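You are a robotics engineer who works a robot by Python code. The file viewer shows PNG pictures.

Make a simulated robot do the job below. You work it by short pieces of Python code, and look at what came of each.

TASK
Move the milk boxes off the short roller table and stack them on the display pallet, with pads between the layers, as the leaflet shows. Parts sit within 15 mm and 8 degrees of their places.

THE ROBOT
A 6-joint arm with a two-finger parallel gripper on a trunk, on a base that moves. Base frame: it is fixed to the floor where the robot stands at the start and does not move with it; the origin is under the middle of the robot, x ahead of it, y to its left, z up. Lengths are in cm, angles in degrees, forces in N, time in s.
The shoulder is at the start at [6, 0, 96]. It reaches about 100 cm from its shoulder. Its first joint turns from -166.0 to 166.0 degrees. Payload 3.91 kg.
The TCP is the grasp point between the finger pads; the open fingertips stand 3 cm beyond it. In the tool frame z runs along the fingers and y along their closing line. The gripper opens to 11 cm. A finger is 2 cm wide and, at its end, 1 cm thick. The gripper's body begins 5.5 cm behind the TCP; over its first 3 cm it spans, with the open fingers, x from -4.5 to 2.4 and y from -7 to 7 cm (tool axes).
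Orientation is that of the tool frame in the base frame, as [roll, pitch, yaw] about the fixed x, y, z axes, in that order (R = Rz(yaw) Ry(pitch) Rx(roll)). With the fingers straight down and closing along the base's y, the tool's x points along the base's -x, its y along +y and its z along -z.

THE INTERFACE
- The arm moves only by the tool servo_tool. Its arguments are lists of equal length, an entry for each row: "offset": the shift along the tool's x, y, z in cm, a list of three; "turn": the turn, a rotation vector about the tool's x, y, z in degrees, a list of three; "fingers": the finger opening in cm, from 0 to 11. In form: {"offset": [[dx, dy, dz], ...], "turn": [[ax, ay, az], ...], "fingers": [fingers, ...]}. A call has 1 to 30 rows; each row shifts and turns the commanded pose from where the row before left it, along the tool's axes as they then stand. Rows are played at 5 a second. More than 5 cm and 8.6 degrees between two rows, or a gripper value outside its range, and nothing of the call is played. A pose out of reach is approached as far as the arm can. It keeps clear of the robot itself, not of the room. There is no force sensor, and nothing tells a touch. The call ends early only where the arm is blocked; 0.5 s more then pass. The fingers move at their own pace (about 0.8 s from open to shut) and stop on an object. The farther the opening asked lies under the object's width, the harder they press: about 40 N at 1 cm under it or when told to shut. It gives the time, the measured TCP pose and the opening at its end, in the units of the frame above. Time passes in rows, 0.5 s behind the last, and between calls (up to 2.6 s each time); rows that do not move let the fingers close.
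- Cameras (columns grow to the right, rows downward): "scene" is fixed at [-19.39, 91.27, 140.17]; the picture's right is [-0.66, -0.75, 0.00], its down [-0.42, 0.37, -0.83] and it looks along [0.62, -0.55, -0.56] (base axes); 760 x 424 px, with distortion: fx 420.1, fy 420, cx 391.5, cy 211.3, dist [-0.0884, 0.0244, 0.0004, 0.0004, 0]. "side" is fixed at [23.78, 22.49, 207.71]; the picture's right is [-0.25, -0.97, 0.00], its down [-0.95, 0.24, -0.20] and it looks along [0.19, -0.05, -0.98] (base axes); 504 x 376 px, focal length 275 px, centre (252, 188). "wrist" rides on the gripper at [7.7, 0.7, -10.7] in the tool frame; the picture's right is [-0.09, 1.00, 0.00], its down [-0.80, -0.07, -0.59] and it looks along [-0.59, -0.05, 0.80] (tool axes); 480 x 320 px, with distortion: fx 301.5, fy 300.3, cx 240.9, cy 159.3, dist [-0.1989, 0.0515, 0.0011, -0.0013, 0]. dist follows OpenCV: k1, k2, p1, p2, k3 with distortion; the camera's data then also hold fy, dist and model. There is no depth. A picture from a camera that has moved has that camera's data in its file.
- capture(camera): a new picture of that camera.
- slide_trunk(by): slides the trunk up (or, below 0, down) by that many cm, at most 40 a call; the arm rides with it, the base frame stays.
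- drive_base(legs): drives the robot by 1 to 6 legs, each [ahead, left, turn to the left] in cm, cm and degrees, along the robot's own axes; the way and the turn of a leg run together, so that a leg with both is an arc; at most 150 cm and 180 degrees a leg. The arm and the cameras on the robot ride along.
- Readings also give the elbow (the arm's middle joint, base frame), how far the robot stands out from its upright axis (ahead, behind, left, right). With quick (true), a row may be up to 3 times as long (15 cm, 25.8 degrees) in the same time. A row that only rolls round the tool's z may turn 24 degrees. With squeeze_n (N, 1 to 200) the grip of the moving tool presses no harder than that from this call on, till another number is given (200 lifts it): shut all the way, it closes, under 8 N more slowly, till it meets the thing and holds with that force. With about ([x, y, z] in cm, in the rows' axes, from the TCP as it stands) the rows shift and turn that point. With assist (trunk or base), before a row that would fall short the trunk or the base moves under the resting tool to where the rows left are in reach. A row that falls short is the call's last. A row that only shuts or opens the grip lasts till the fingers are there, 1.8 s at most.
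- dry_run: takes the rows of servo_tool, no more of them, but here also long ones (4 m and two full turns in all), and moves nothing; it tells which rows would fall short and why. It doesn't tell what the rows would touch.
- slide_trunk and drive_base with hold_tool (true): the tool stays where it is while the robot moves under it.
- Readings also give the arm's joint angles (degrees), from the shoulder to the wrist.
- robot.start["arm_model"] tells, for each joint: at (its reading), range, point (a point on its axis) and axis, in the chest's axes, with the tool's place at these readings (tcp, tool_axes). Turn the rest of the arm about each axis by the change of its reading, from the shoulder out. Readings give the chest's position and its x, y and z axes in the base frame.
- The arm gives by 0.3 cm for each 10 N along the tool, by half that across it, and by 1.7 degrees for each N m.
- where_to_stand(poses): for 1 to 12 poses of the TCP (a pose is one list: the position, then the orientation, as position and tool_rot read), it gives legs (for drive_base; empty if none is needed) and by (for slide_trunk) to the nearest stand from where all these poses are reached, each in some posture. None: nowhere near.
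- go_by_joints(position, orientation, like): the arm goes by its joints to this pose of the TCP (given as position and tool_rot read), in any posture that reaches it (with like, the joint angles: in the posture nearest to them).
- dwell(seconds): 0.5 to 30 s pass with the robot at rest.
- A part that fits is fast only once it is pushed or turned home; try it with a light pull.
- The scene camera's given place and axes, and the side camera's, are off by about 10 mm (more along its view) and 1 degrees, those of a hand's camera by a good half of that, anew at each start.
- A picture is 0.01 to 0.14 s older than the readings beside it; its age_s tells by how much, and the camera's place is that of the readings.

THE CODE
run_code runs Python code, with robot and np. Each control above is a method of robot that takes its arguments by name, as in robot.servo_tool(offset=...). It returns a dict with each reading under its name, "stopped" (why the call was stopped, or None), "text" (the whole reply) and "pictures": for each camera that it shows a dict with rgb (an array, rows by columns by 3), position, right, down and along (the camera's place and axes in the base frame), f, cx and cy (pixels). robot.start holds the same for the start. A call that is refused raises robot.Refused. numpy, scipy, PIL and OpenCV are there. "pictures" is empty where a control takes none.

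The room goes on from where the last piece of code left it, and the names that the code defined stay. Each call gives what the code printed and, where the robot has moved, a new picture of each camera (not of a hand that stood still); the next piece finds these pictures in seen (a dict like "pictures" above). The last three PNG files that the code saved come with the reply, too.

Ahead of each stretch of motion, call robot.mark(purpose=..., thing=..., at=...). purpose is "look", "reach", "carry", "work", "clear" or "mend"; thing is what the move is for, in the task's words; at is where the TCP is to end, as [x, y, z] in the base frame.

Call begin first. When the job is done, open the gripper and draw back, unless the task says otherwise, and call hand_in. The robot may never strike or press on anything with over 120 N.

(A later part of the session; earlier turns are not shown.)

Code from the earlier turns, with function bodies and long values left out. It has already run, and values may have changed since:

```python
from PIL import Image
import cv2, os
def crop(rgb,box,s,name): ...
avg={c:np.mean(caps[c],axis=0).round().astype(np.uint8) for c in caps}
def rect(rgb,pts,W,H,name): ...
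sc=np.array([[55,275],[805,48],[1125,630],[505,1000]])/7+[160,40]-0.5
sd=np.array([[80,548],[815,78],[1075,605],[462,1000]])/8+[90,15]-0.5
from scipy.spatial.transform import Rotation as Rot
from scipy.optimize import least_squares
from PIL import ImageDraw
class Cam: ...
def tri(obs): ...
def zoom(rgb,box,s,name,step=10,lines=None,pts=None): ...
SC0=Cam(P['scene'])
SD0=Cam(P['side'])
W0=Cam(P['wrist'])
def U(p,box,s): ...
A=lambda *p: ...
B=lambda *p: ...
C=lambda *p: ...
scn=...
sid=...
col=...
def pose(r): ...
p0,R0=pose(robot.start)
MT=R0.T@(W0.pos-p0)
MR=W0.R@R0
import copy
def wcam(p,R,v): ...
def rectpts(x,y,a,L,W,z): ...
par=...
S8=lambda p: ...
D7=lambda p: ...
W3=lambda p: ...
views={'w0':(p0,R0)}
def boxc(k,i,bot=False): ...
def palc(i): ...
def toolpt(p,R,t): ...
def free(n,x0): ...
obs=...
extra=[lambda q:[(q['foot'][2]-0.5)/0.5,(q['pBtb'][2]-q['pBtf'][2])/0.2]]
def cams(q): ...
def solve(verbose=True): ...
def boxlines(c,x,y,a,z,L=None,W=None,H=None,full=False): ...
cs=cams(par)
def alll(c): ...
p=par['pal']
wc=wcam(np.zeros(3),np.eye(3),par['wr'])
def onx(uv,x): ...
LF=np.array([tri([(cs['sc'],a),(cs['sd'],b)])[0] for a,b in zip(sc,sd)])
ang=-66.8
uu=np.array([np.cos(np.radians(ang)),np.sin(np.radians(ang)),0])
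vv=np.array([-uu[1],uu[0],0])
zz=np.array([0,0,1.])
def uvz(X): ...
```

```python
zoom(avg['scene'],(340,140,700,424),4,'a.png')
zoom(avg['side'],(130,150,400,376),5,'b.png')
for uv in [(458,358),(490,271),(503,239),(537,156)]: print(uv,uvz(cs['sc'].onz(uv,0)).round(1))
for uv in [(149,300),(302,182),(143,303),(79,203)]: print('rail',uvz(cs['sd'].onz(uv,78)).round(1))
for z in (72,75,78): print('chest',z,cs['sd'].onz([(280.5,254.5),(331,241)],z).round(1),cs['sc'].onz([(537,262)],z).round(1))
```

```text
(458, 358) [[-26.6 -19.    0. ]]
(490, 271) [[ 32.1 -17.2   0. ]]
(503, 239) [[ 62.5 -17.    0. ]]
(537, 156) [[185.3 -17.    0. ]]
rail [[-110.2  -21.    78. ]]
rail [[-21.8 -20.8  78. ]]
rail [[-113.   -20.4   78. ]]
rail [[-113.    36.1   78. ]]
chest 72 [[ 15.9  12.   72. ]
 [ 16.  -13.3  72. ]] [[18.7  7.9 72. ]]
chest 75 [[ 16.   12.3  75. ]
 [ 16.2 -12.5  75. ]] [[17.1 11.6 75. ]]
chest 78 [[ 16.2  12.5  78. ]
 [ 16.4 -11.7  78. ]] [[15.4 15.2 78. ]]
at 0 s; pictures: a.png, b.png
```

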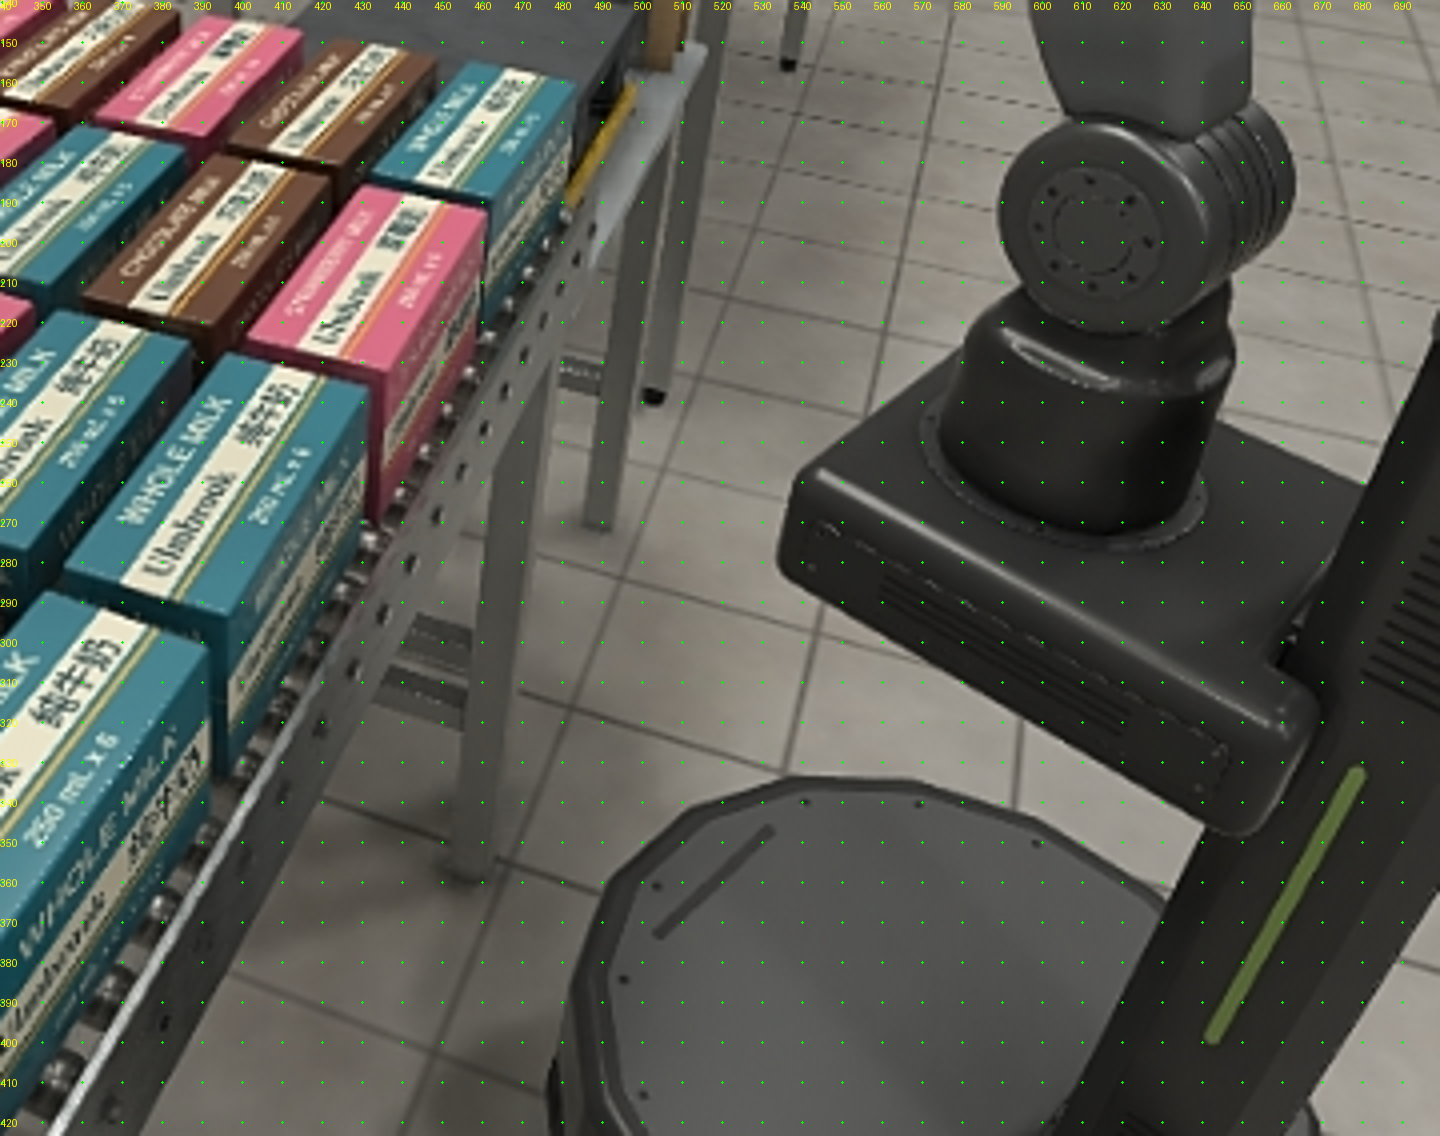

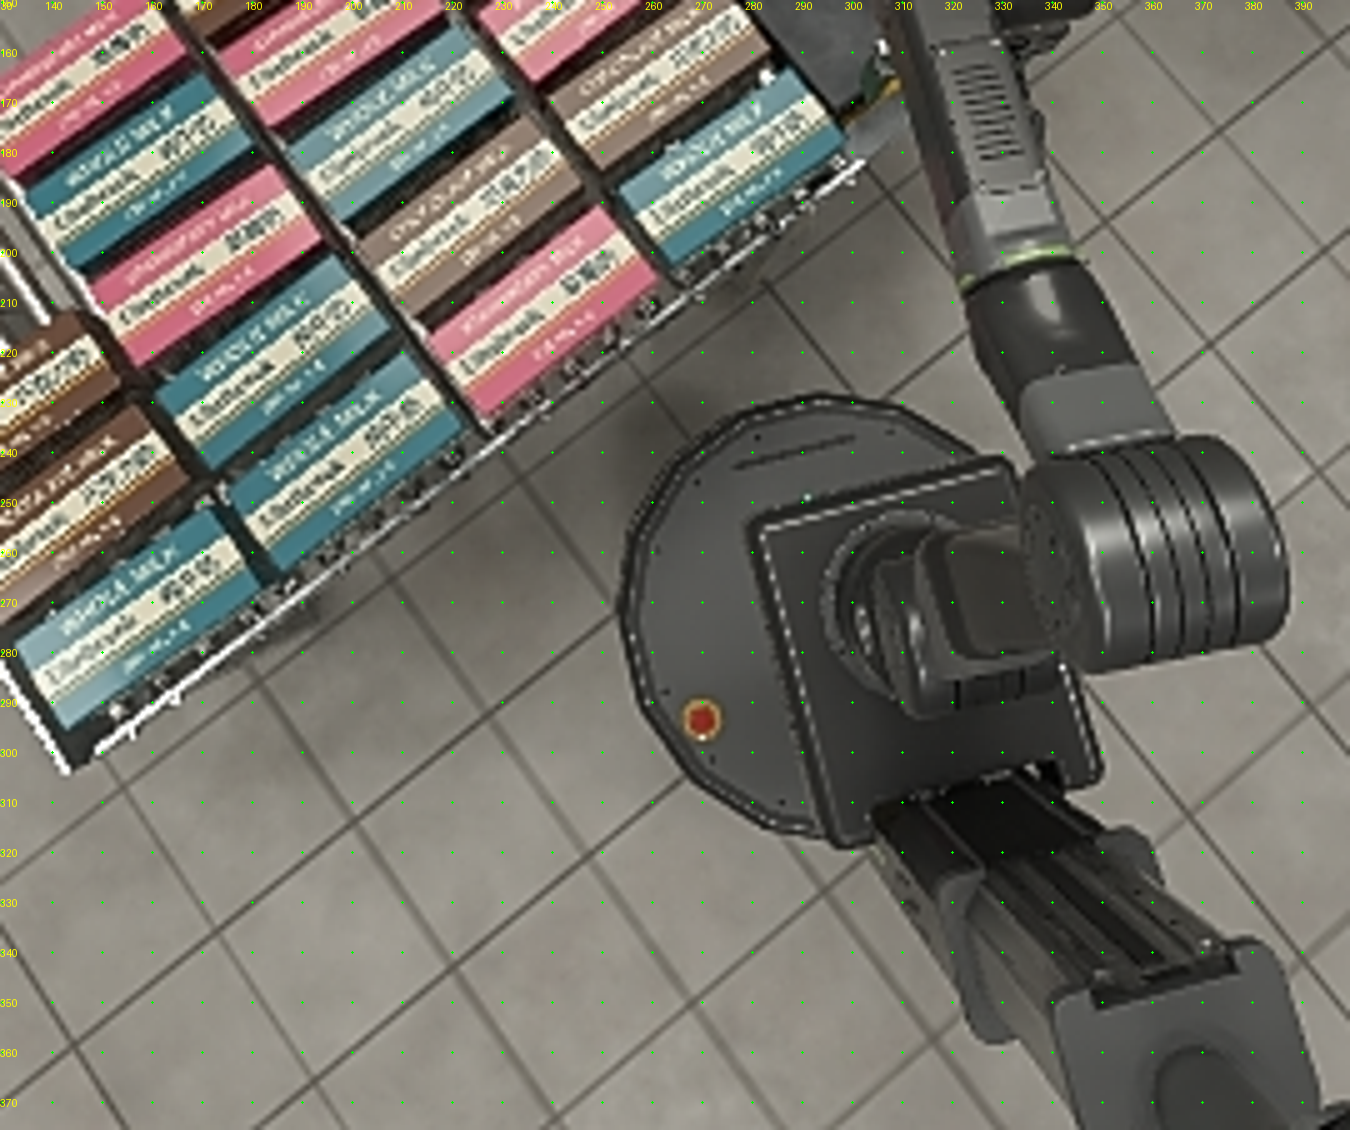

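```python
AM=robot.start['arm_model']; JI=[0,1,3,4,5,6]
q_at=np.array(AM['at'])[JI]; AX=np.array(AM['axis'])[JI]; AX/=np.linalg.norm(AX,axis=1)[:,None]; PT=np.array(AM['point'])[JI]; RNG=np.array(AM['range'])[JI]
TA=np.array(AM['tool_axes']).T; u_,_,vt_=np.linalg.svd(TA); TA=u_@vt_
def fk(q,ch):
    R=ch[1].copy(); t=ch[0].copy(); ax=[];pt=[]
    for i in range(6):
        ax.append(R@AX[i]); pt.append(R@PT[i]+t)
        Ri=Rot.from_rotvec(AX[i]*np.radians(q[i]-q_at[i])).as_matrix()
        t=t+R@(PT[i]-Ri@PT[i]); R=R@Ri
    return R@np.array(AM['tcp'])+t,R@TA,np.array(ax),np.array(pt)
def ik(p,R,q,ch,it=60):
    q=np.array(q,float)
    for _ in range(it):
        P_,R_,ax,pt=fk(q,ch); e=np.r_[p-P_,30*Rot.from_matrix(R@R_.T).as_rotvec()]
        if np.linalg.norm(e)<0.01: break
        J=np.r_[np.cross(ax,P_-pt).T,30*ax.T]
        dq=np.degrees(J.T@np.linalg.solve(J@J.T+0.3*np.eye(6),e)); m=np.abs(dq).max()
        q=np.clip(q+dq*min(1,15/m),RNG[:,0],RNG[:,1])
    return q,np.linalg.norm(e)
def chest(r): return np.array(r['chest position']),np.array(r['chest axes']).T
def W(u,v,z): return np.array([*par['pal'][:2],0])+u*uu+v*vv+z*zz
def Rdown(look):  # look: base heading (deg) along which the hand camera looks (= -tool x)
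    return Rot.from_euler('z',look,degrees=True).as_matrix()@np.diag([-1.,1,-1])
def stand(u,v,z=96,h=23.2): return W(u,v,z),Rot.from_euler('z',h,degrees=True).as_matrix()
q0=np.array(robot.start['joint angles'])[JI]
print(fk(q0,chest(robot.start))[0])
for S in [(-45,-46.5,104),(-33,-51.5,104)]:
    ch=stand(*S); print(S)
    for k in scn:
        q,e=ik(np.r_[par[k][:2],87],Rdown(par[k][2]),q0,ch); q2,e2=ik(np.r_[par[k][:2],101],Rdown(par[k][2]),q,ch); print(' ',k,col[k],q.round(0),round(e,1),q2[2].round(0),round(e2,1))
    for (u,v,l) in [(15.6,5,23),(-15.6,5,23),(10,-10.5,-67),(10,10.5,-67),(15.6,-5,23),(27,1.5,23),(33,1.5,23)]:
        print('  pal',u,v,[(lambda a:(a[0].round(0),round(a[1],1)))(ik(W(u,v,z),Rdown(l),q0,ch)) for z in (87,110)])
```

```text
[ 47.75400405  -8.98584519 105.22607533]
(-45, -46.5, 104)
  (0, 0) T [-70.  55.  72.  -0.  54. 162.] 0.0 66.0 0.0
  (0, 1) B [-61.  60.  59.  -0.  60. 150.] 0.0 54.0 0.0
  (0, 2) B [-53.  68.  41.   0.  70. 144.] 0.0 34.0 0.0
  (1, 0) T [-60.  40. 106.  -0.  34. 148.] 0.0 100.0 0.0
  (1, 1) T [-48.  45.  92.   0.  42. 136.] 0.0 87.0 0.0
  (1, 2) P [-40.  53.  76.   0.  51. 131.] 0.0 70.0 0.0
  (1, 3) T [-34.  62.  55.   0.  63. 125.] 0.0 49.0 0.0
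  (1, 4) P [-29.  76.  24.   0.  80. 119.] 0.0 14.0 0.0
  (2, 0) P [-34.  32. 127.   0.  21. 124.] 0.0 119.0 0.0
  (2, 1) B [-25.  38. 110.   0.  32. 113.] 0.0 104.0 0.0
  (2, 2) T [-20.  46.  92.   0.  42. 109.] 0.0 86.0 0.0
  (2, 3) P [-16.  55.  71.   0.  54. 107.] 0.0 66.0 0.0
  (2, 4) B [-14.  67.  45.   0.  68. 104.] 0.0 38.0 0.0
  (3, 0) T [ 11.  33. 126.   0.  22.  80.] 0.0 118.0 0.0
  (3, 1) B [  8.  39. 109.   0.  32.  83.] 0.0 103.0 0.0
  (3, 2) P [ 6. 46. 91.  0. 43. 83.] 0.0 86.0 0.0
  (3, 3) B [ 5. 55. 70.  0. 54. 85.] 0.0 65.0 0.0
  (3, 4) P [ 4. 67. 44.  0. 69. 85.] 0.0 37.0 0.0
  pal 15.6 5 [(array([ 48.,  77.,  22.,   0.,  81., -48.]), np.float64(0.0)), (array([ 48.,  75.,   2.,   0., 115., -48.]), np.float64(9.5))]
  pal -15.6 5 [(array([ 26.,  51.,  81.,   0.,  49., -26.]), np.float64(0.0)), (array([ 26.,  33.,  68.,   0.,  78., -26.]), np.float64(0.0))]
  pal 10 -10.5 [(array([56., 59., 62.,  0., 59., 34.]), np.float64(0.0)), (array([56., 45., 49.,  0., 86., 34.]), np.float64(0.0))]
  pal 10 10.5 [(array([42., 76., 25.,  0., 79., 48.]), np.float64(0.0)), (array([ 42.,  72.,   2.,   0., 111.,  48.]), np.float64(4.2))]
  pal 15.6 -5 [(array([ 55.,  68.,  42.,   0.,  70., -54.]), np.float64(0.0)), (array([ 55.,  58.,  25.,   0.,  97., -54.]), np.float64(0.0))]
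  pal 27 1.5 [(array([ 55.,  99.,   2.,   0., 113., -55.]), np.float64(27.7)), (array([ 55.,  90.,   2.,   0., 115., -55.]), np.float64(31.9))]
  pal 33 1.5 [(array([ 58., 107.,   2.,   0., 115., -57.]), np.float64(41.6)), (array([ 58.,  96.,   2.,   0., 115., -57.]), np.float64(43.1))]
(-33, -51.5, 104)
  (0, 0) T [-70.  70.  38.  -0.  72. 161.] 0.0 31.0 0.0
  (0, 1) B [-62.  79.  17.  -0.  83. 151.] 0.0 5.0 0.0
  (0, 2) B [-56.  98.   2.  -0. 110. 147.] 25.5 2.0 27.8
  (1, 0) T [-61.  49.  83.  -0.  47. 150.] 0.0 78.0 0.0
  (1, 1) T [-52.  56.  69.   0.  55. 140.] 0.0 63.0 0.0
  (1, 2) P [-45.  65.  49.   0.  66. 136.] 0.0 43.0 0.0
  (1, 3) T [-39.  79.  19.   0.  82. 130.] 0.0 8.0 0.0
  (1, 4) P [-35. 102.   2.   0. 115. 125.] 34.2 2.0 33.7
  (2, 0) P [-45.  38. 110.   0.  31. 134.] 0.0 104.0 0.0
  (2, 1) B [-36.  45.  94.   0.  41. 124.] 0.0 89.0 0.0
  (2, 2) T [-29.  53.  76.   0.  51. 119.] 0.0 70.0 0.0
  (2, 3) P [-25.  63.  53.   0.  64. 116.] 0.0 47.0 0.0
  (2, 4) B [-21.  80.  17.   0.  84. 112.] 0.0 4.0 0.0
  (3, 0) T [-13.  34. 122.   0.  24. 104.] 0.0 114.0 0.0
  (3, 1) B [-10.  41. 104.   0.  35. 101.] 0.0 98.0 0.0
  (3, 2) P [-8. 49. 84.  0. 47. 97.] 0.0 79.0 0.0
  (3, 3) B [-7. 59. 62.  0. 59. 96.] 0.0 56.0 0.0
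  (3, 4) P [-6. 73. 30.  0. 76. 95.] 0.0 22.0 0.0
  pal 15.6 5 [(array([ 39.,  68.,  43.,   0.,  69., -39.]), np.float64(0.0)), (array([ 39.,  57.,  26.,   0.,  97., -39.]), np.float64(0.0))]
  pal -15.6 5 [(array([ 12.,  50.,  82.,   0.,  48., -12.]), np.float64(0.0)), (array([ 12.,  32.,  70.,   0.,  78., -12.]), np.float64(0.0))]
  pal 10 -10.5 [(array([44., 52., 78.,  0., 50., 46.]), np.float64(0.0)), (array([44., 35., 65.,  0., 79., 46.]), np.float64(0.0))]
  pal 10 10.5 [(array([32., 68., 41.,  0., 70., 58.]), np.float64(0.0)), (array([33., 58., 24.,  0., 97., 58.]), np.float64(0.0))]
  pal 15.6 -5 [(array([ 45.,  60.,  61.,   0.,  60., -44.]), np.float64(0.0)), (array([ 45.,  46.,  47.,   0.,  87., -44.]), np.float64(0.0))]
  pal 27 1.5 [(array([ 47.,  78.,  20.,   0.,  82., -47.]), np.float64(0.0)), (array([ 47.,  76.,   2.,   0., 115., -47.]), np.float64(11.2))]
  pal 33 1.5 [(array([ 50.,  93.,   2.,   0., 101., -50.]), np.float64(14.6)), (array([ 50.,  86.,   2.,   0., 115., -50.]), np.float64(26.1))]
at 0 s; pictures: none, as the robot has not moved
```

```python
def leg_to(r,u,v,h):
    x,y,hd=r['robot x, y, heading']; d=W(u,v,0)[:2]-[x,y]; th=np.radians(h-hd)
    d=Rot.from_euler('z',-hd-(h-hd)/2,degrees=True).apply([*d,0])[:2]
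    if abs(th)>1e-3: d=d*(th/2)/np.sin(th/2)
    return [round(float(d[0]),2),round(float(d[1]),2),round(float(h-hd),2)]
print('leg foot',uvz(cs['sc'].onz([(451.5,357),(461,360),(464,353)],0)).round(1))
print('shelf',uvz(tri([(cs['sd'],C((390,352))[0]),(cs['sc'],U((505,1040),(160,40),7))])[0]).round(1), uvz(cs['sd'].onz([C((390,352))[0],U((1135,580),(90,15),8)],88)).round(1))
leg=leg_to(robot.start,-45.5,-46.5,23.2); print(leg)
robot.mark(purpose='reach',thing='first milk box (chocolate, far row)',at=[78.6,43.5,87.4])
r=robot.drive_base(legs=[leg]); print(r['text'])
print(uvz([*r['robot x, y, heading'][:2],0]))
r=robot.slide_trunk(by=14); print(r['text'])
```

```text
leg foot [[-27.2 -16.5   0. ]
 [-27.1 -20.4   0. ]
 [-23.2 -20.5   0. ]]
shelf [-72.6  33.7  90.4] [[-73.4  35.8  88. ]
 [-21.8  35.3  88. ]]
[14.24, 2.19, 23.2]
time_s: 1.9
position: [61.08, 15.32, 105.43]
tool_rot: [179.9, 0.0, -156.8]
width: 11.0
joint angles: [3.8, 17.4, 0.0, 85.0, 0.0, 77.6, -3.8]
elbow: [26.39, 9.93, 138.49]
trunk travel left (down, up): [-37.5, 16.5]
robot x, y, heading: [13.59, 5.04, 23.0]
stands out: [52.3, 28.0, 28.0, 28.0]
chest position: [13.62, 5.12, 95.97]
chest axes: [[0.9193, 0.3937, -0.0008], [-0.3937, 0.9193, 0.0002], [0.0008, 0.0002, 1.0]]
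[-45.45985937 -46.47041548   0.        ]
time_s: 4.1
position: [61.05, 15.17, 119.3]
tool_rot: [179.9, 0.0, -156.8]
width: 11.0
joint angles: [3.8, 17.5, 0.0, 85.0, 0.1, 77.5, -3.8]
elbow: [26.91, 10.01, 152.38]
trunk travel left (down, up): [-51.5, 2.5]
robot x, y, heading: [13.6, 5.04, 23.0]
stands out: [52.3, 28.0, 28.0, 28.0]
chest position: [13.52, 5.04, 109.91]
chest axes: [[0.9193, 0.3935, -0.0007], [-0.3935, 0.9193, 0.0002], [0.0007, 0.0001, 1.0]]
at 4 s; pictures: scene, wrist, side
```

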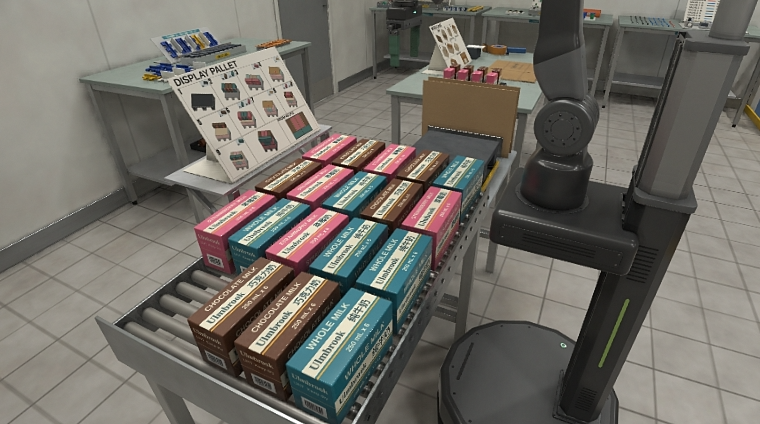

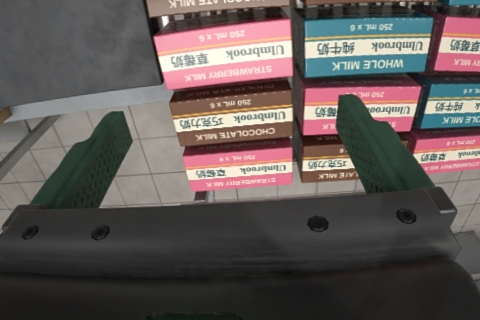

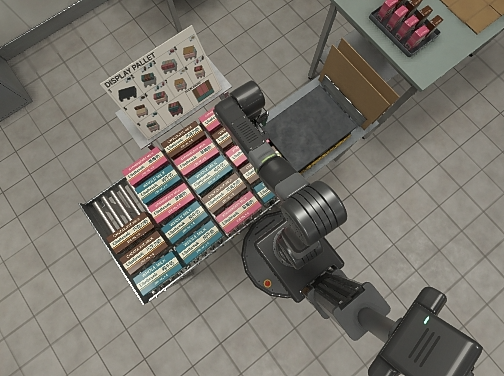

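```python
IMG={'w0':avg['wrist']}
def grab(name,n=5):
    rs=[robot.capture(camera='wrist') for i in range(n)]
    IMG[name]=np.mean([x['pictures']['wrist']['rgb'] for x in rs],axis=0).round().astype(np.uint8)
    pw=rs[-1]['pictures']['wrist']; c=Cam(pw)
    R=c.R.T@MR; p=c.pos-R@MT
    views[name]=(p,R); return rs[-1]
def grabfix(n=4): return {c:np.mean([robot.capture(camera=c)['pictures'][c]['rgb'] for i in range(n)],axis=0).round().astype(np.uint8) for c in('scene','side')}
x=grab('w1'); print(x['text']); print(views['w1'][0],pose(r)[0],Rot.from_matrix(views['w1'][1]).as_euler('xyz',degrees=True))
cs=cams(par); p=par['pal']
zoom(IMG['w1'],(0,0,480,210),3,'a.png',step=0,lines=sum([boxlines(cs['w1'],*par[k],par['dim'][3]) for k in scn if k[0]>0 and k[1]>0],[])+boxlines(cs['w1'],p[0],p[1],p[2],p[5],p[3],p[4]))
F1=grabfix(); p1,R1=pose(r)
def fingerlines(c,p,R,w):
    ls=[]
    for s in(-1,1):
        for y in (w/2,w/2+1):
            ls.append(c.proj(np.array([[1,s*y,0],[1,s*y,3],[-1,s*y,3],[-1,s*y,0]])@R.T+p))
    return ls
zoom(F1['scene'],(370,0,440,70),12,'b.png',step=10,lines=fingerlines(cs['sc'],p1,R1,11))
```

```text
taken
[ 61.24911858  15.29205549 119.21470266] [ 61.05  15.17 119.3 ] [ 179.79952871   -0.08548209 -156.76531433]
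at 4 s; pictures: a.png, b.png
```

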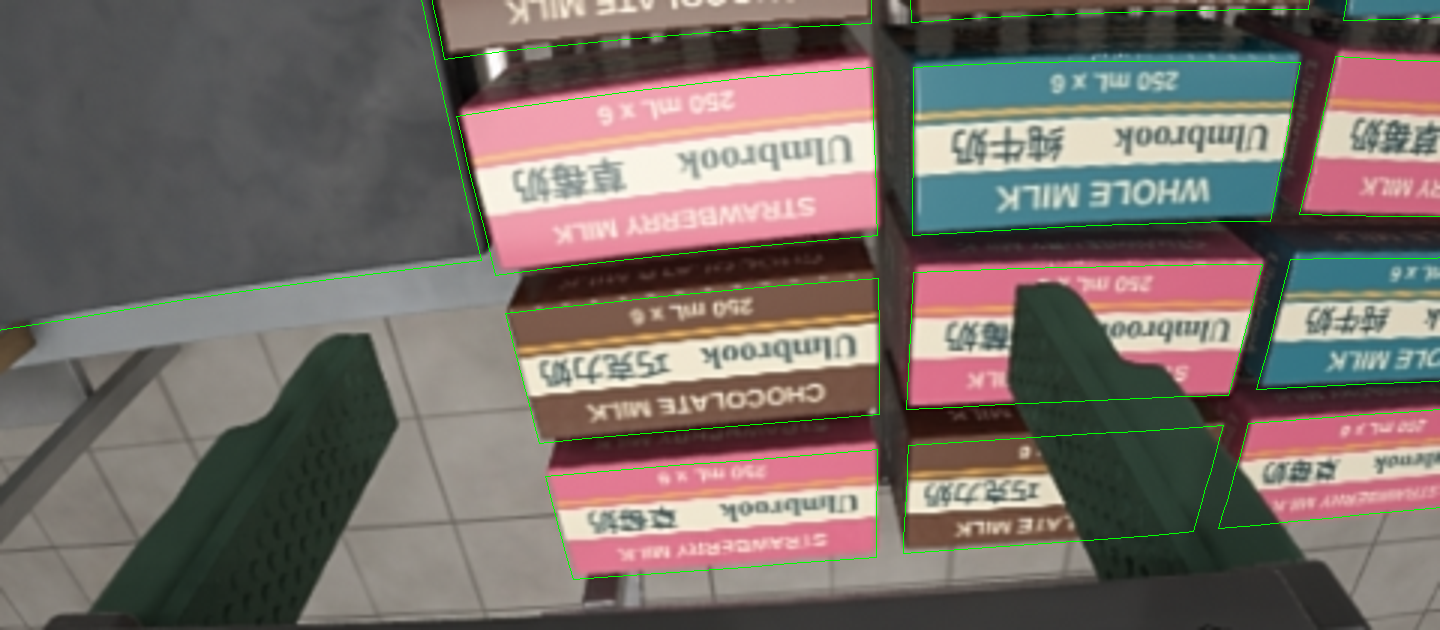

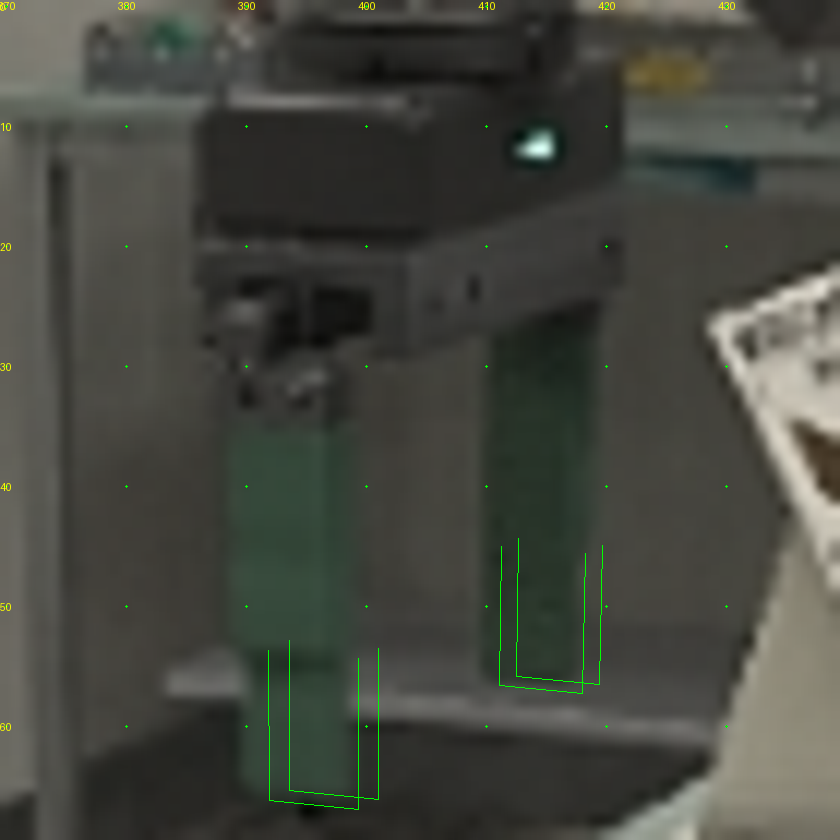

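```python
from scipy.spatial.transform import Slerp
ST={'p':(pose(r)[0]+views['w1'][0])/2,'R':Rdown(23.2),'w':11.0,'r':r}
def dense(wps,p0,R0,w0):
    # wps: dicts p,R,w,blend,v (cm per row on the way to it)
    Ps=[np.array(p0,float)];Rs=[R0];Ws=[w0];Vs=[0];Bs=[0]
    for k in wps:
        Ps.append(np.array(k.get('p',Ps[-1]),float));Rs.append(k.get('R',Rs[-1]));Ws.append(k.get('w',Ws[-1]));Vs.append(k.get('v',4.8));Bs.append(k.get('b',0))
    n=len(Ps); sl=Slerp(np.arange(n),Rot.from_matrix(np.array(Rs))); Ps=np.array(Ps)
    Ls=np.maximum(np.linalg.norm(np.diff(Ps,axis=0),axis=1),1e-6)
    t=np.linspace(0,n-1,200*(n-1)+1); X=np.stack([np.interp(t,np.arange(n),Ps[:,i]) for i in range(3)],1)
    for i in range(1,n-1):
        if Bs[i]>0:
            a=min(Bs[i]/Ls[i-1],1 if (i==1 or Bs[i-1]==0) else .5); b=min(Bs[i]/Ls[i],1 if (i==n-2 or Bs[i+1]==0) else .5)
            m=(t>=i-a)&(t<=i+b); s=np.where(t[m]<i,(t[m]-(i-a))/a/2,.5+(t[m]-i)/b/2)[:,None]
            X[m]=(1-s)**2*(Ps[i]+(Ps[i-1]-Ps[i])*a)+2*s*(1-s)*Ps[i]+s**2*(Ps[i]+(Ps[i+1]-Ps[i])*b)
    return X,sl(t),np.interp(t,np.arange(n),Ws),np.array(Vs)[np.clip(np.ceil(t).astype(int),1,n-1)]
def timing(X,Rr,Wd,V,acc=1.8,wmax=8.2):
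    ds=np.linalg.norm(np.diff(X,axis=0),axis=1); da=np.degrees((Rr[:-1].inv()*Rr[1:]).magnitude())
    e=np.maximum(np.maximum(ds,da*4.8/wmax),1e-6); lim=np.minimum(4.8,V[1:]*e/np.maximum(ds,1e-9))
    v=np.r_[0.3,lim]; v[-1]=0.2
    for i in range(1,len(v)): v[i]=min(v[i],np.sqrt(v[i-1]**2+2*acc*e[i-1]))
    for i in range(len(v)-2,-1,-1): v[i]=min(v[i],np.sqrt(v[i+1]**2+2*acc*0.8*e[i]))
    T=np.r_[0,np.cumsum(e/((v[1:]+v[:-1])/2))]; N=int(np.ceil(T[-1])); ts=np.arange(1,N+1)*T[-1]/N
    f=np.interp(ts,T,np.arange(len(T))); ii=np.arange(len(T))
    return [(np.array([np.interp(a,ii,X[:,j]) for j in range(3)]),Rm,float(np.interp(a,ii,Wd))) for a,Rm in zip(f,Slerp(ii,Rr)(f).as_matrix())]
def plan(wps,start=None,**kw):
    s=start or (ST['p'],ST['R'],ST['w']); return timing(*dense(wps,*s),**kw)
def torows(path,p=None,R=None):
    p=ST['p'] if p is None else p; R=ST['R'] if R is None else R; o=[];t=[];f=[]
    for P_,R_,w in path:
        o.append((R.T@(P_-p)).round(4).tolist()); t.append(np.degrees(Rot.from_matrix(R.T@R_).as_rotvec()).round(4).tolist()); f.append(round(w,2)); p,R=P_,R_
    return dict(offset=o,turn=t,fingers=f)
def joints(path,r=None,q=None,ch=None):
    r=r or ST['r']; q=np.array(r['joint angles'])[JI] if q is None else q; ch=ch or chest(r); Q=[];E=[]
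    for p,R,w in path:
        q,e=ik(p,R,q,ch); Q.append(q);E.append(e)
    Q=np.array(Q); return Q,max(E)
def check(path,**kw):
    Q,e=joints(path,**kw); print('rows',len(path),'ikerr %.2f'%e,'min',Q.min(0).round(0),'max',Q.max(0).round(0),'step',np.abs(np.diff(Q,axis=0)).max(0).round(0) if len(Q)>1 else ''); return e<0.1
def err():
    p,R=pose(ST['r']); return 'meas-cmd uvz %s rot %s'%((uvz(p)-uvz(ST['p'])).round(2),np.degrees(Rot.from_matrix(R@ST['R'].T).as_rotvec())@np.array([uu,vv,zz]).T.round(2))
def play(path,**kw):
    for i in range(0,len(path),30):
        part=path[i:i+30]; r=robot.servo_tool(**torows(part),**kw); ST['r']=r
        if r['stopped']:
            ST['p'],ST['R']=pose(r); ST['w']=part[-1][2]; print('STOPPED',r['text']); raise RuntimeError('stopped')
        ST['p'],ST['R'],ST['w']=part[-1]
    p,R=pose(r); d=np.degrees(Rot.from_matrix(R@ST['R'].T).as_rotvec())
    print('t',r['time_s'],'uvz',uvz(p).round(2),'d',(uvz(p)-uvz(ST['p'])).round(2),'drot',np.array([d@uu,d@vv,d[2]]).round(2),'w',r['width'],'q',np.array(r['joint angles'])[JI].round(0),'trunk',r['trunk travel left (down, up)'][1]); return r
# freeze the table frame
O=np.array([*par['pal'][:2],0.])
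def W(u,v,z): return O+u*uu+v*vv+z*zz
def uvz(X): X=np.array(X,float)-O; return np.stack([X@uu,X@vv,X@zz],-1)
Rl=Rdown(23.2+14)@Rot.from_euler('y',-22,degrees=True).as_matrix()
print(Rl[:,2]@vv)
pl=W(-41,24,105)
c=wcam(pl,Rl,par['wr']); print(c.proj(LF).round(0), c.proj(LF[0]+(LF[1]-LF[0])*.81+(LF[3]-LF[0])*.84).round(0))
path=plan([dict(p=pl,R=Rl,w=11)]); check(path); print(robot.dry_run(**torows(path))['text'])
```

```text
0.36347917662626933
[[402. 337.]
 [ 69. 352.]
 [ 74.  78.]
 [422. 116.]] [[147. 132.]]
rows 9 ikerr 0.01 min [  0.  18.  70.   0.  45. -19.] max [ 4. 44. 85.  8. 76. -5.] step [1. 4. 3. 1. 6. 3.]
every row is in reach
at 4 s; pictures: scene, wrist, side
```

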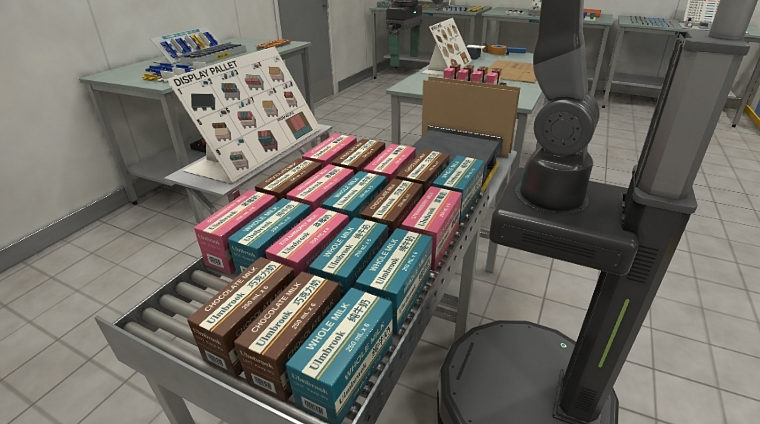

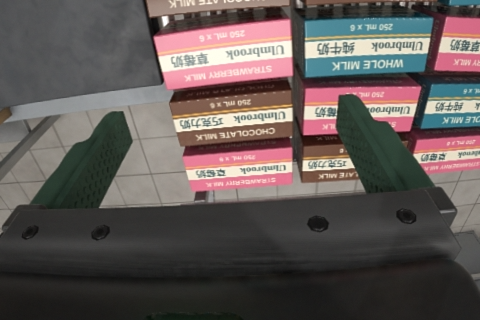

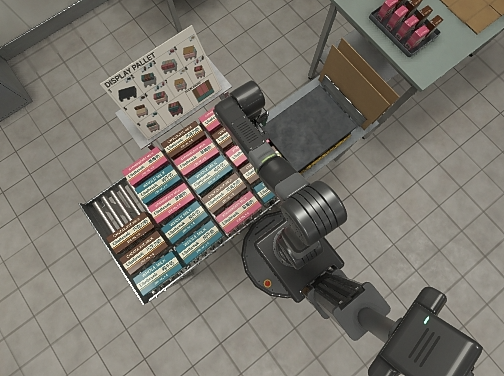

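```python
Rl=Rdown(23.2+5)@Rot.from_euler('y',-24,degrees=True).as_matrix(); pl=W(-40,25,104)
c=wcam(pl,Rl,par['wr']); print(c.proj(LF[0]+(LF[1]-LF[0])*.81+(LF[3]-LF[0])*.84).round(0))
path=plan([dict(p=pl,R=Rl,w=11)])
if check(path):
    robot.mark(purpose='look',thing='leaflet, on the way to the first milk box',at=pl.tolist())
    r=play(path); grab('w2',8)
    im=IMG['w2'][::-1,::-1][100:]; crop(np.ascontiguousarray(im),(0,0,480,220),3.2,'a.png')
```

```text
[[177. 134.]]
rows 9 ikerr 0.01 min [-0. 18. 71.  0. 40. -7.] max [ 4. 45. 85.  3. 76. -4.] step [1. 5. 3. 1. 6. 1.]
t 7.0 uvz [-40.29  24.83 104.22] d [-0.29 -0.17  0.22] drot [-0.18 -0.2   0.02] w 11.0 q [-1. 45. 71.  3. 40. -6.] trunk 2.5
at 7 s; pictures: scene, wrist, side, a.png
```

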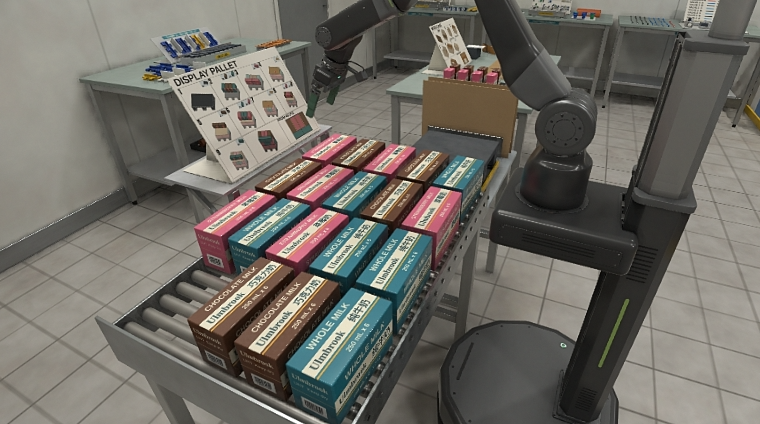

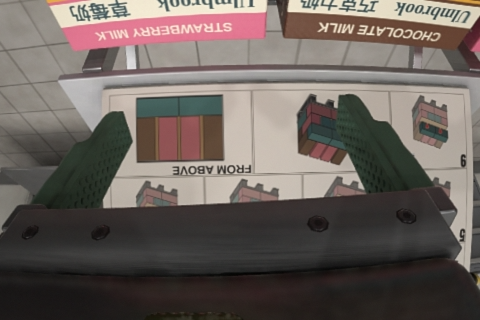

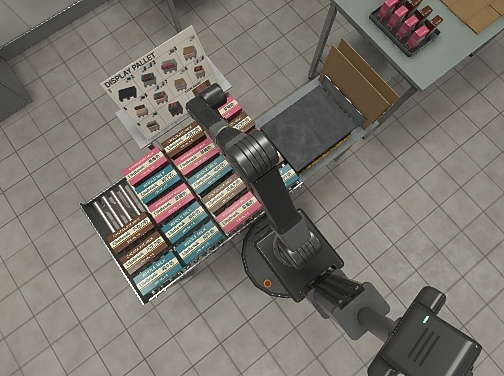

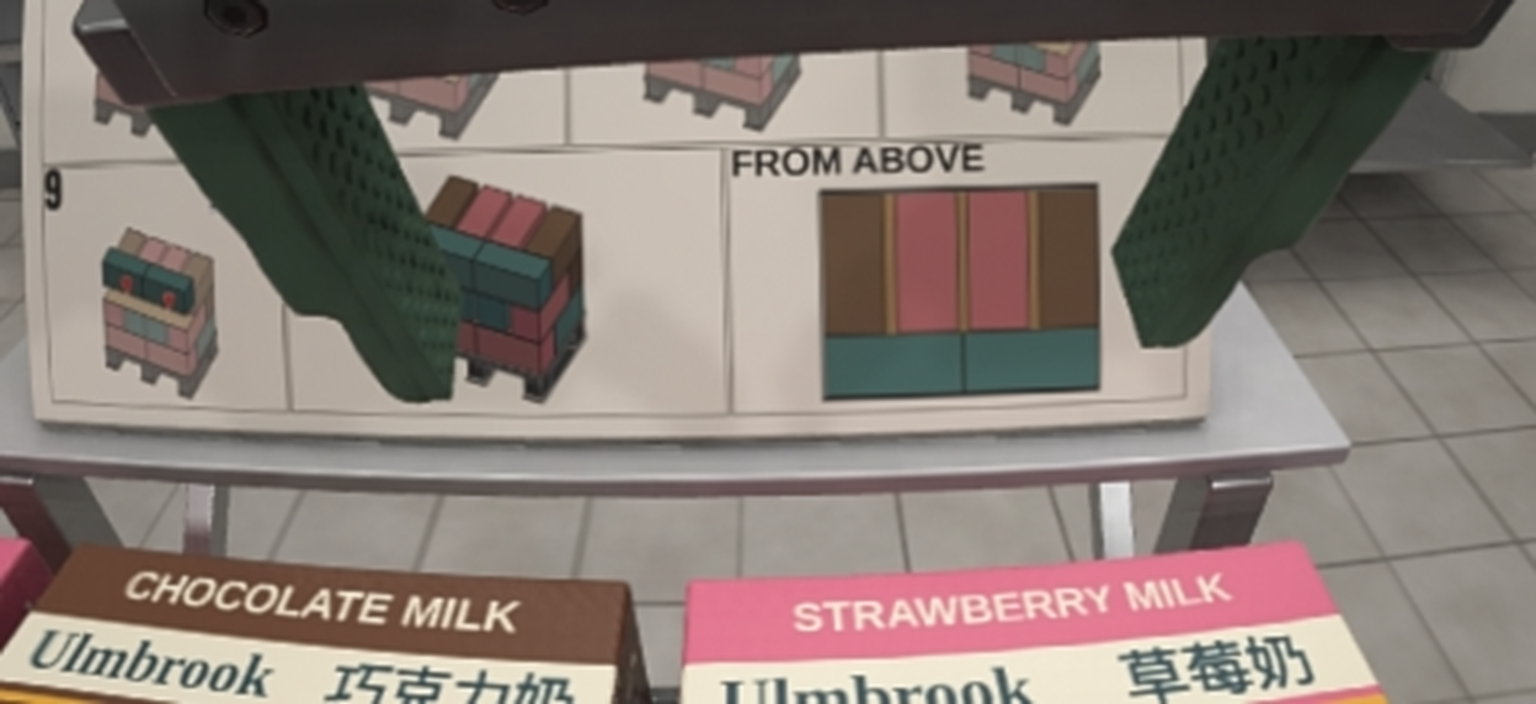

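```python
c=wcam(*views['w2'],par['wr'])
cor=[(821,190),(1099,183),(1100,390),(823,400)]
cor=np.array([[479-(a/3.2-.5),319-(100+b/3.2-.5)] for a,b in cor])
n=cv2.undistortPoints(cor.reshape(-1,1,2),c.K,c.d).reshape(-1,2)
Hm=cv2.getPerspectiveTransform(np.float32([[-20,15],[20,15],[20,-15],[-20,-15]]),np.float32(n))
gx,gy=np.meshgrid(np.arange(-22,22,1/30),np.arange(17,-17,-1/30))
h=np.stack([gx,gy,np.ones_like(gx)],-1)@Hm.T; h/=h[...,2:]
uvp=c.proj(h.reshape(-1,3)@c.R+c.pos).reshape(*gx.shape,2).astype(np.float32)
o=cv2.remap(IMG['w2'],uvp[...,0],uvp[...,1],cv2.INTER_CUBIC)
im=Image.fromarray(o); d=ImageDraw.Draw(im)
for x in range(-21,22): d.line([((x+22)*30,0),((x+22)*30,15)],fill=(0,0,255)); d.text(((x+22)*30-6,16),str(x),fill=(0,0,255))
for y in range(-16,17): d.line([(0,(17-y)*30),(15,(17-y)*30)],fill=(0,0,255)); d.text((17,(17-y)*30-5),str(y),fill=(0,0,255))
im.save('a.png')
from scipy.signal import find_peaks
def prof(a,xs):
    g=np.linalg.norm(np.gradient(a,axis=0),axis=1); pk,_=find_peaks(g,height=g.max()*.08,distance=6); return [(round(float(xs[i]),2),round(float(g[i]),1)) for i in pk]
of=o.astype(float)
print('row top',prof(of[(gy[:,0]>0)&(gy[:,0]<11)].mean(0),gx[0]))
print('row bot',prof(of[(gy[:,0]>-13)&(gy[:,0]<-8)].mean(0),gx[0]))
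for a,b in[(-17,-13),(-8,-2),(2,8),(13,17),(-10.9,-9.9)]: print('col',a,prof(of[:,(gx[0]>a)&(gx[0]<b)].mean(1),gy[:,0]))
```

```text
row top [(-21.03, 1.2), (-20.5, 7.6), (-20.2, 7.7), (-19.67, 3.4), (-19.27, 1.2), (-11.8, 1.4), (-11.07, 3.1), (-10.87, 2.8), (-9.9, 2.0), (-9.07, 1.7), (-1.47, 0.8), (-0.97, 3.0), (-0.37, 3.6), (0.4, 2.2), (1.07, 3.0), (8.67, 0.9), (9.17, 2.6), (9.83, 3.1), (10.53, 2.1), (10.9, 2.9), (11.67, 1.2), (19.1, 1.4), (19.93, 9.2), (21.3, 1.3), (21.8, 3.3)]
row bot [(-20.73, 3.0), (-20.27, 6.7), (-19.83, 5.8), (-19.37, 2.2), (-0.6, 2.1), (-0.4, 2.3), (-0.2, 1.6), (0.37, 1.9), (0.57, 2.2), (19.03, 1.2), (19.37, 1.6), (19.9, 7.1), (20.1, 6.8), (20.3, 7.4), (20.8, 2.3), (21.1, 0.8)]
col -17 [(15.73, 1.8), (15.2, 9.6), (14.87, 9.9), (14.4, 1.3), (14.03, 2.5), (-5.37, 1.5), (-5.7, 1.2), (-6.2, 2.2), (-14.17, 3.9), (-15.3, 11.5), (-15.8, 2.5), (-16.3, 2.5), (-16.53, 2.7)]
col -8 [(16.53, 1.0), (15.03, 9.4), (14.27, 4.6), (13.7, 1.2), (-5.13, 2.8), (-5.47, 3.0), (-5.93, 1.7), (-6.23, 1.5), (-13.87, 1.3), (-14.4, 4.1), (-15.2, 11.8), (-16.33, 4.7)]
col 2 [(16.77, 1.1), (15.67, 1.6), (15.13, 9.6), (14.07, 4.5), (-5.03, 2.2), (-5.43, 4.0), (-6.17, 2.6), (-14.3, 3.9), (-15.07, 11.0), (-16.63, 4.7)]
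col 13 [(15.0, 9.5), (14.27, 3.2), (13.7, 1.2), (-5.13, 1.1), (-5.83, 1.8), (-6.1, 1.9), (-14.3, 5.6), (-15.13, 12.3), (-16.33, 3.9)]
col -10.9 [(16.53, 1.9), (15.6, 4.0), (15.13, 9.4), (14.33, 2.7), (14.03, 2.4), (-5.4, 1.8), (-5.8, 2.4), (-6.27, 1.4), (-6.5, 1.4), (-14.27, 5.5), (-15.13, 11.6), (-16.37, 3.3)]
at 7 s; pictures: a.png
```

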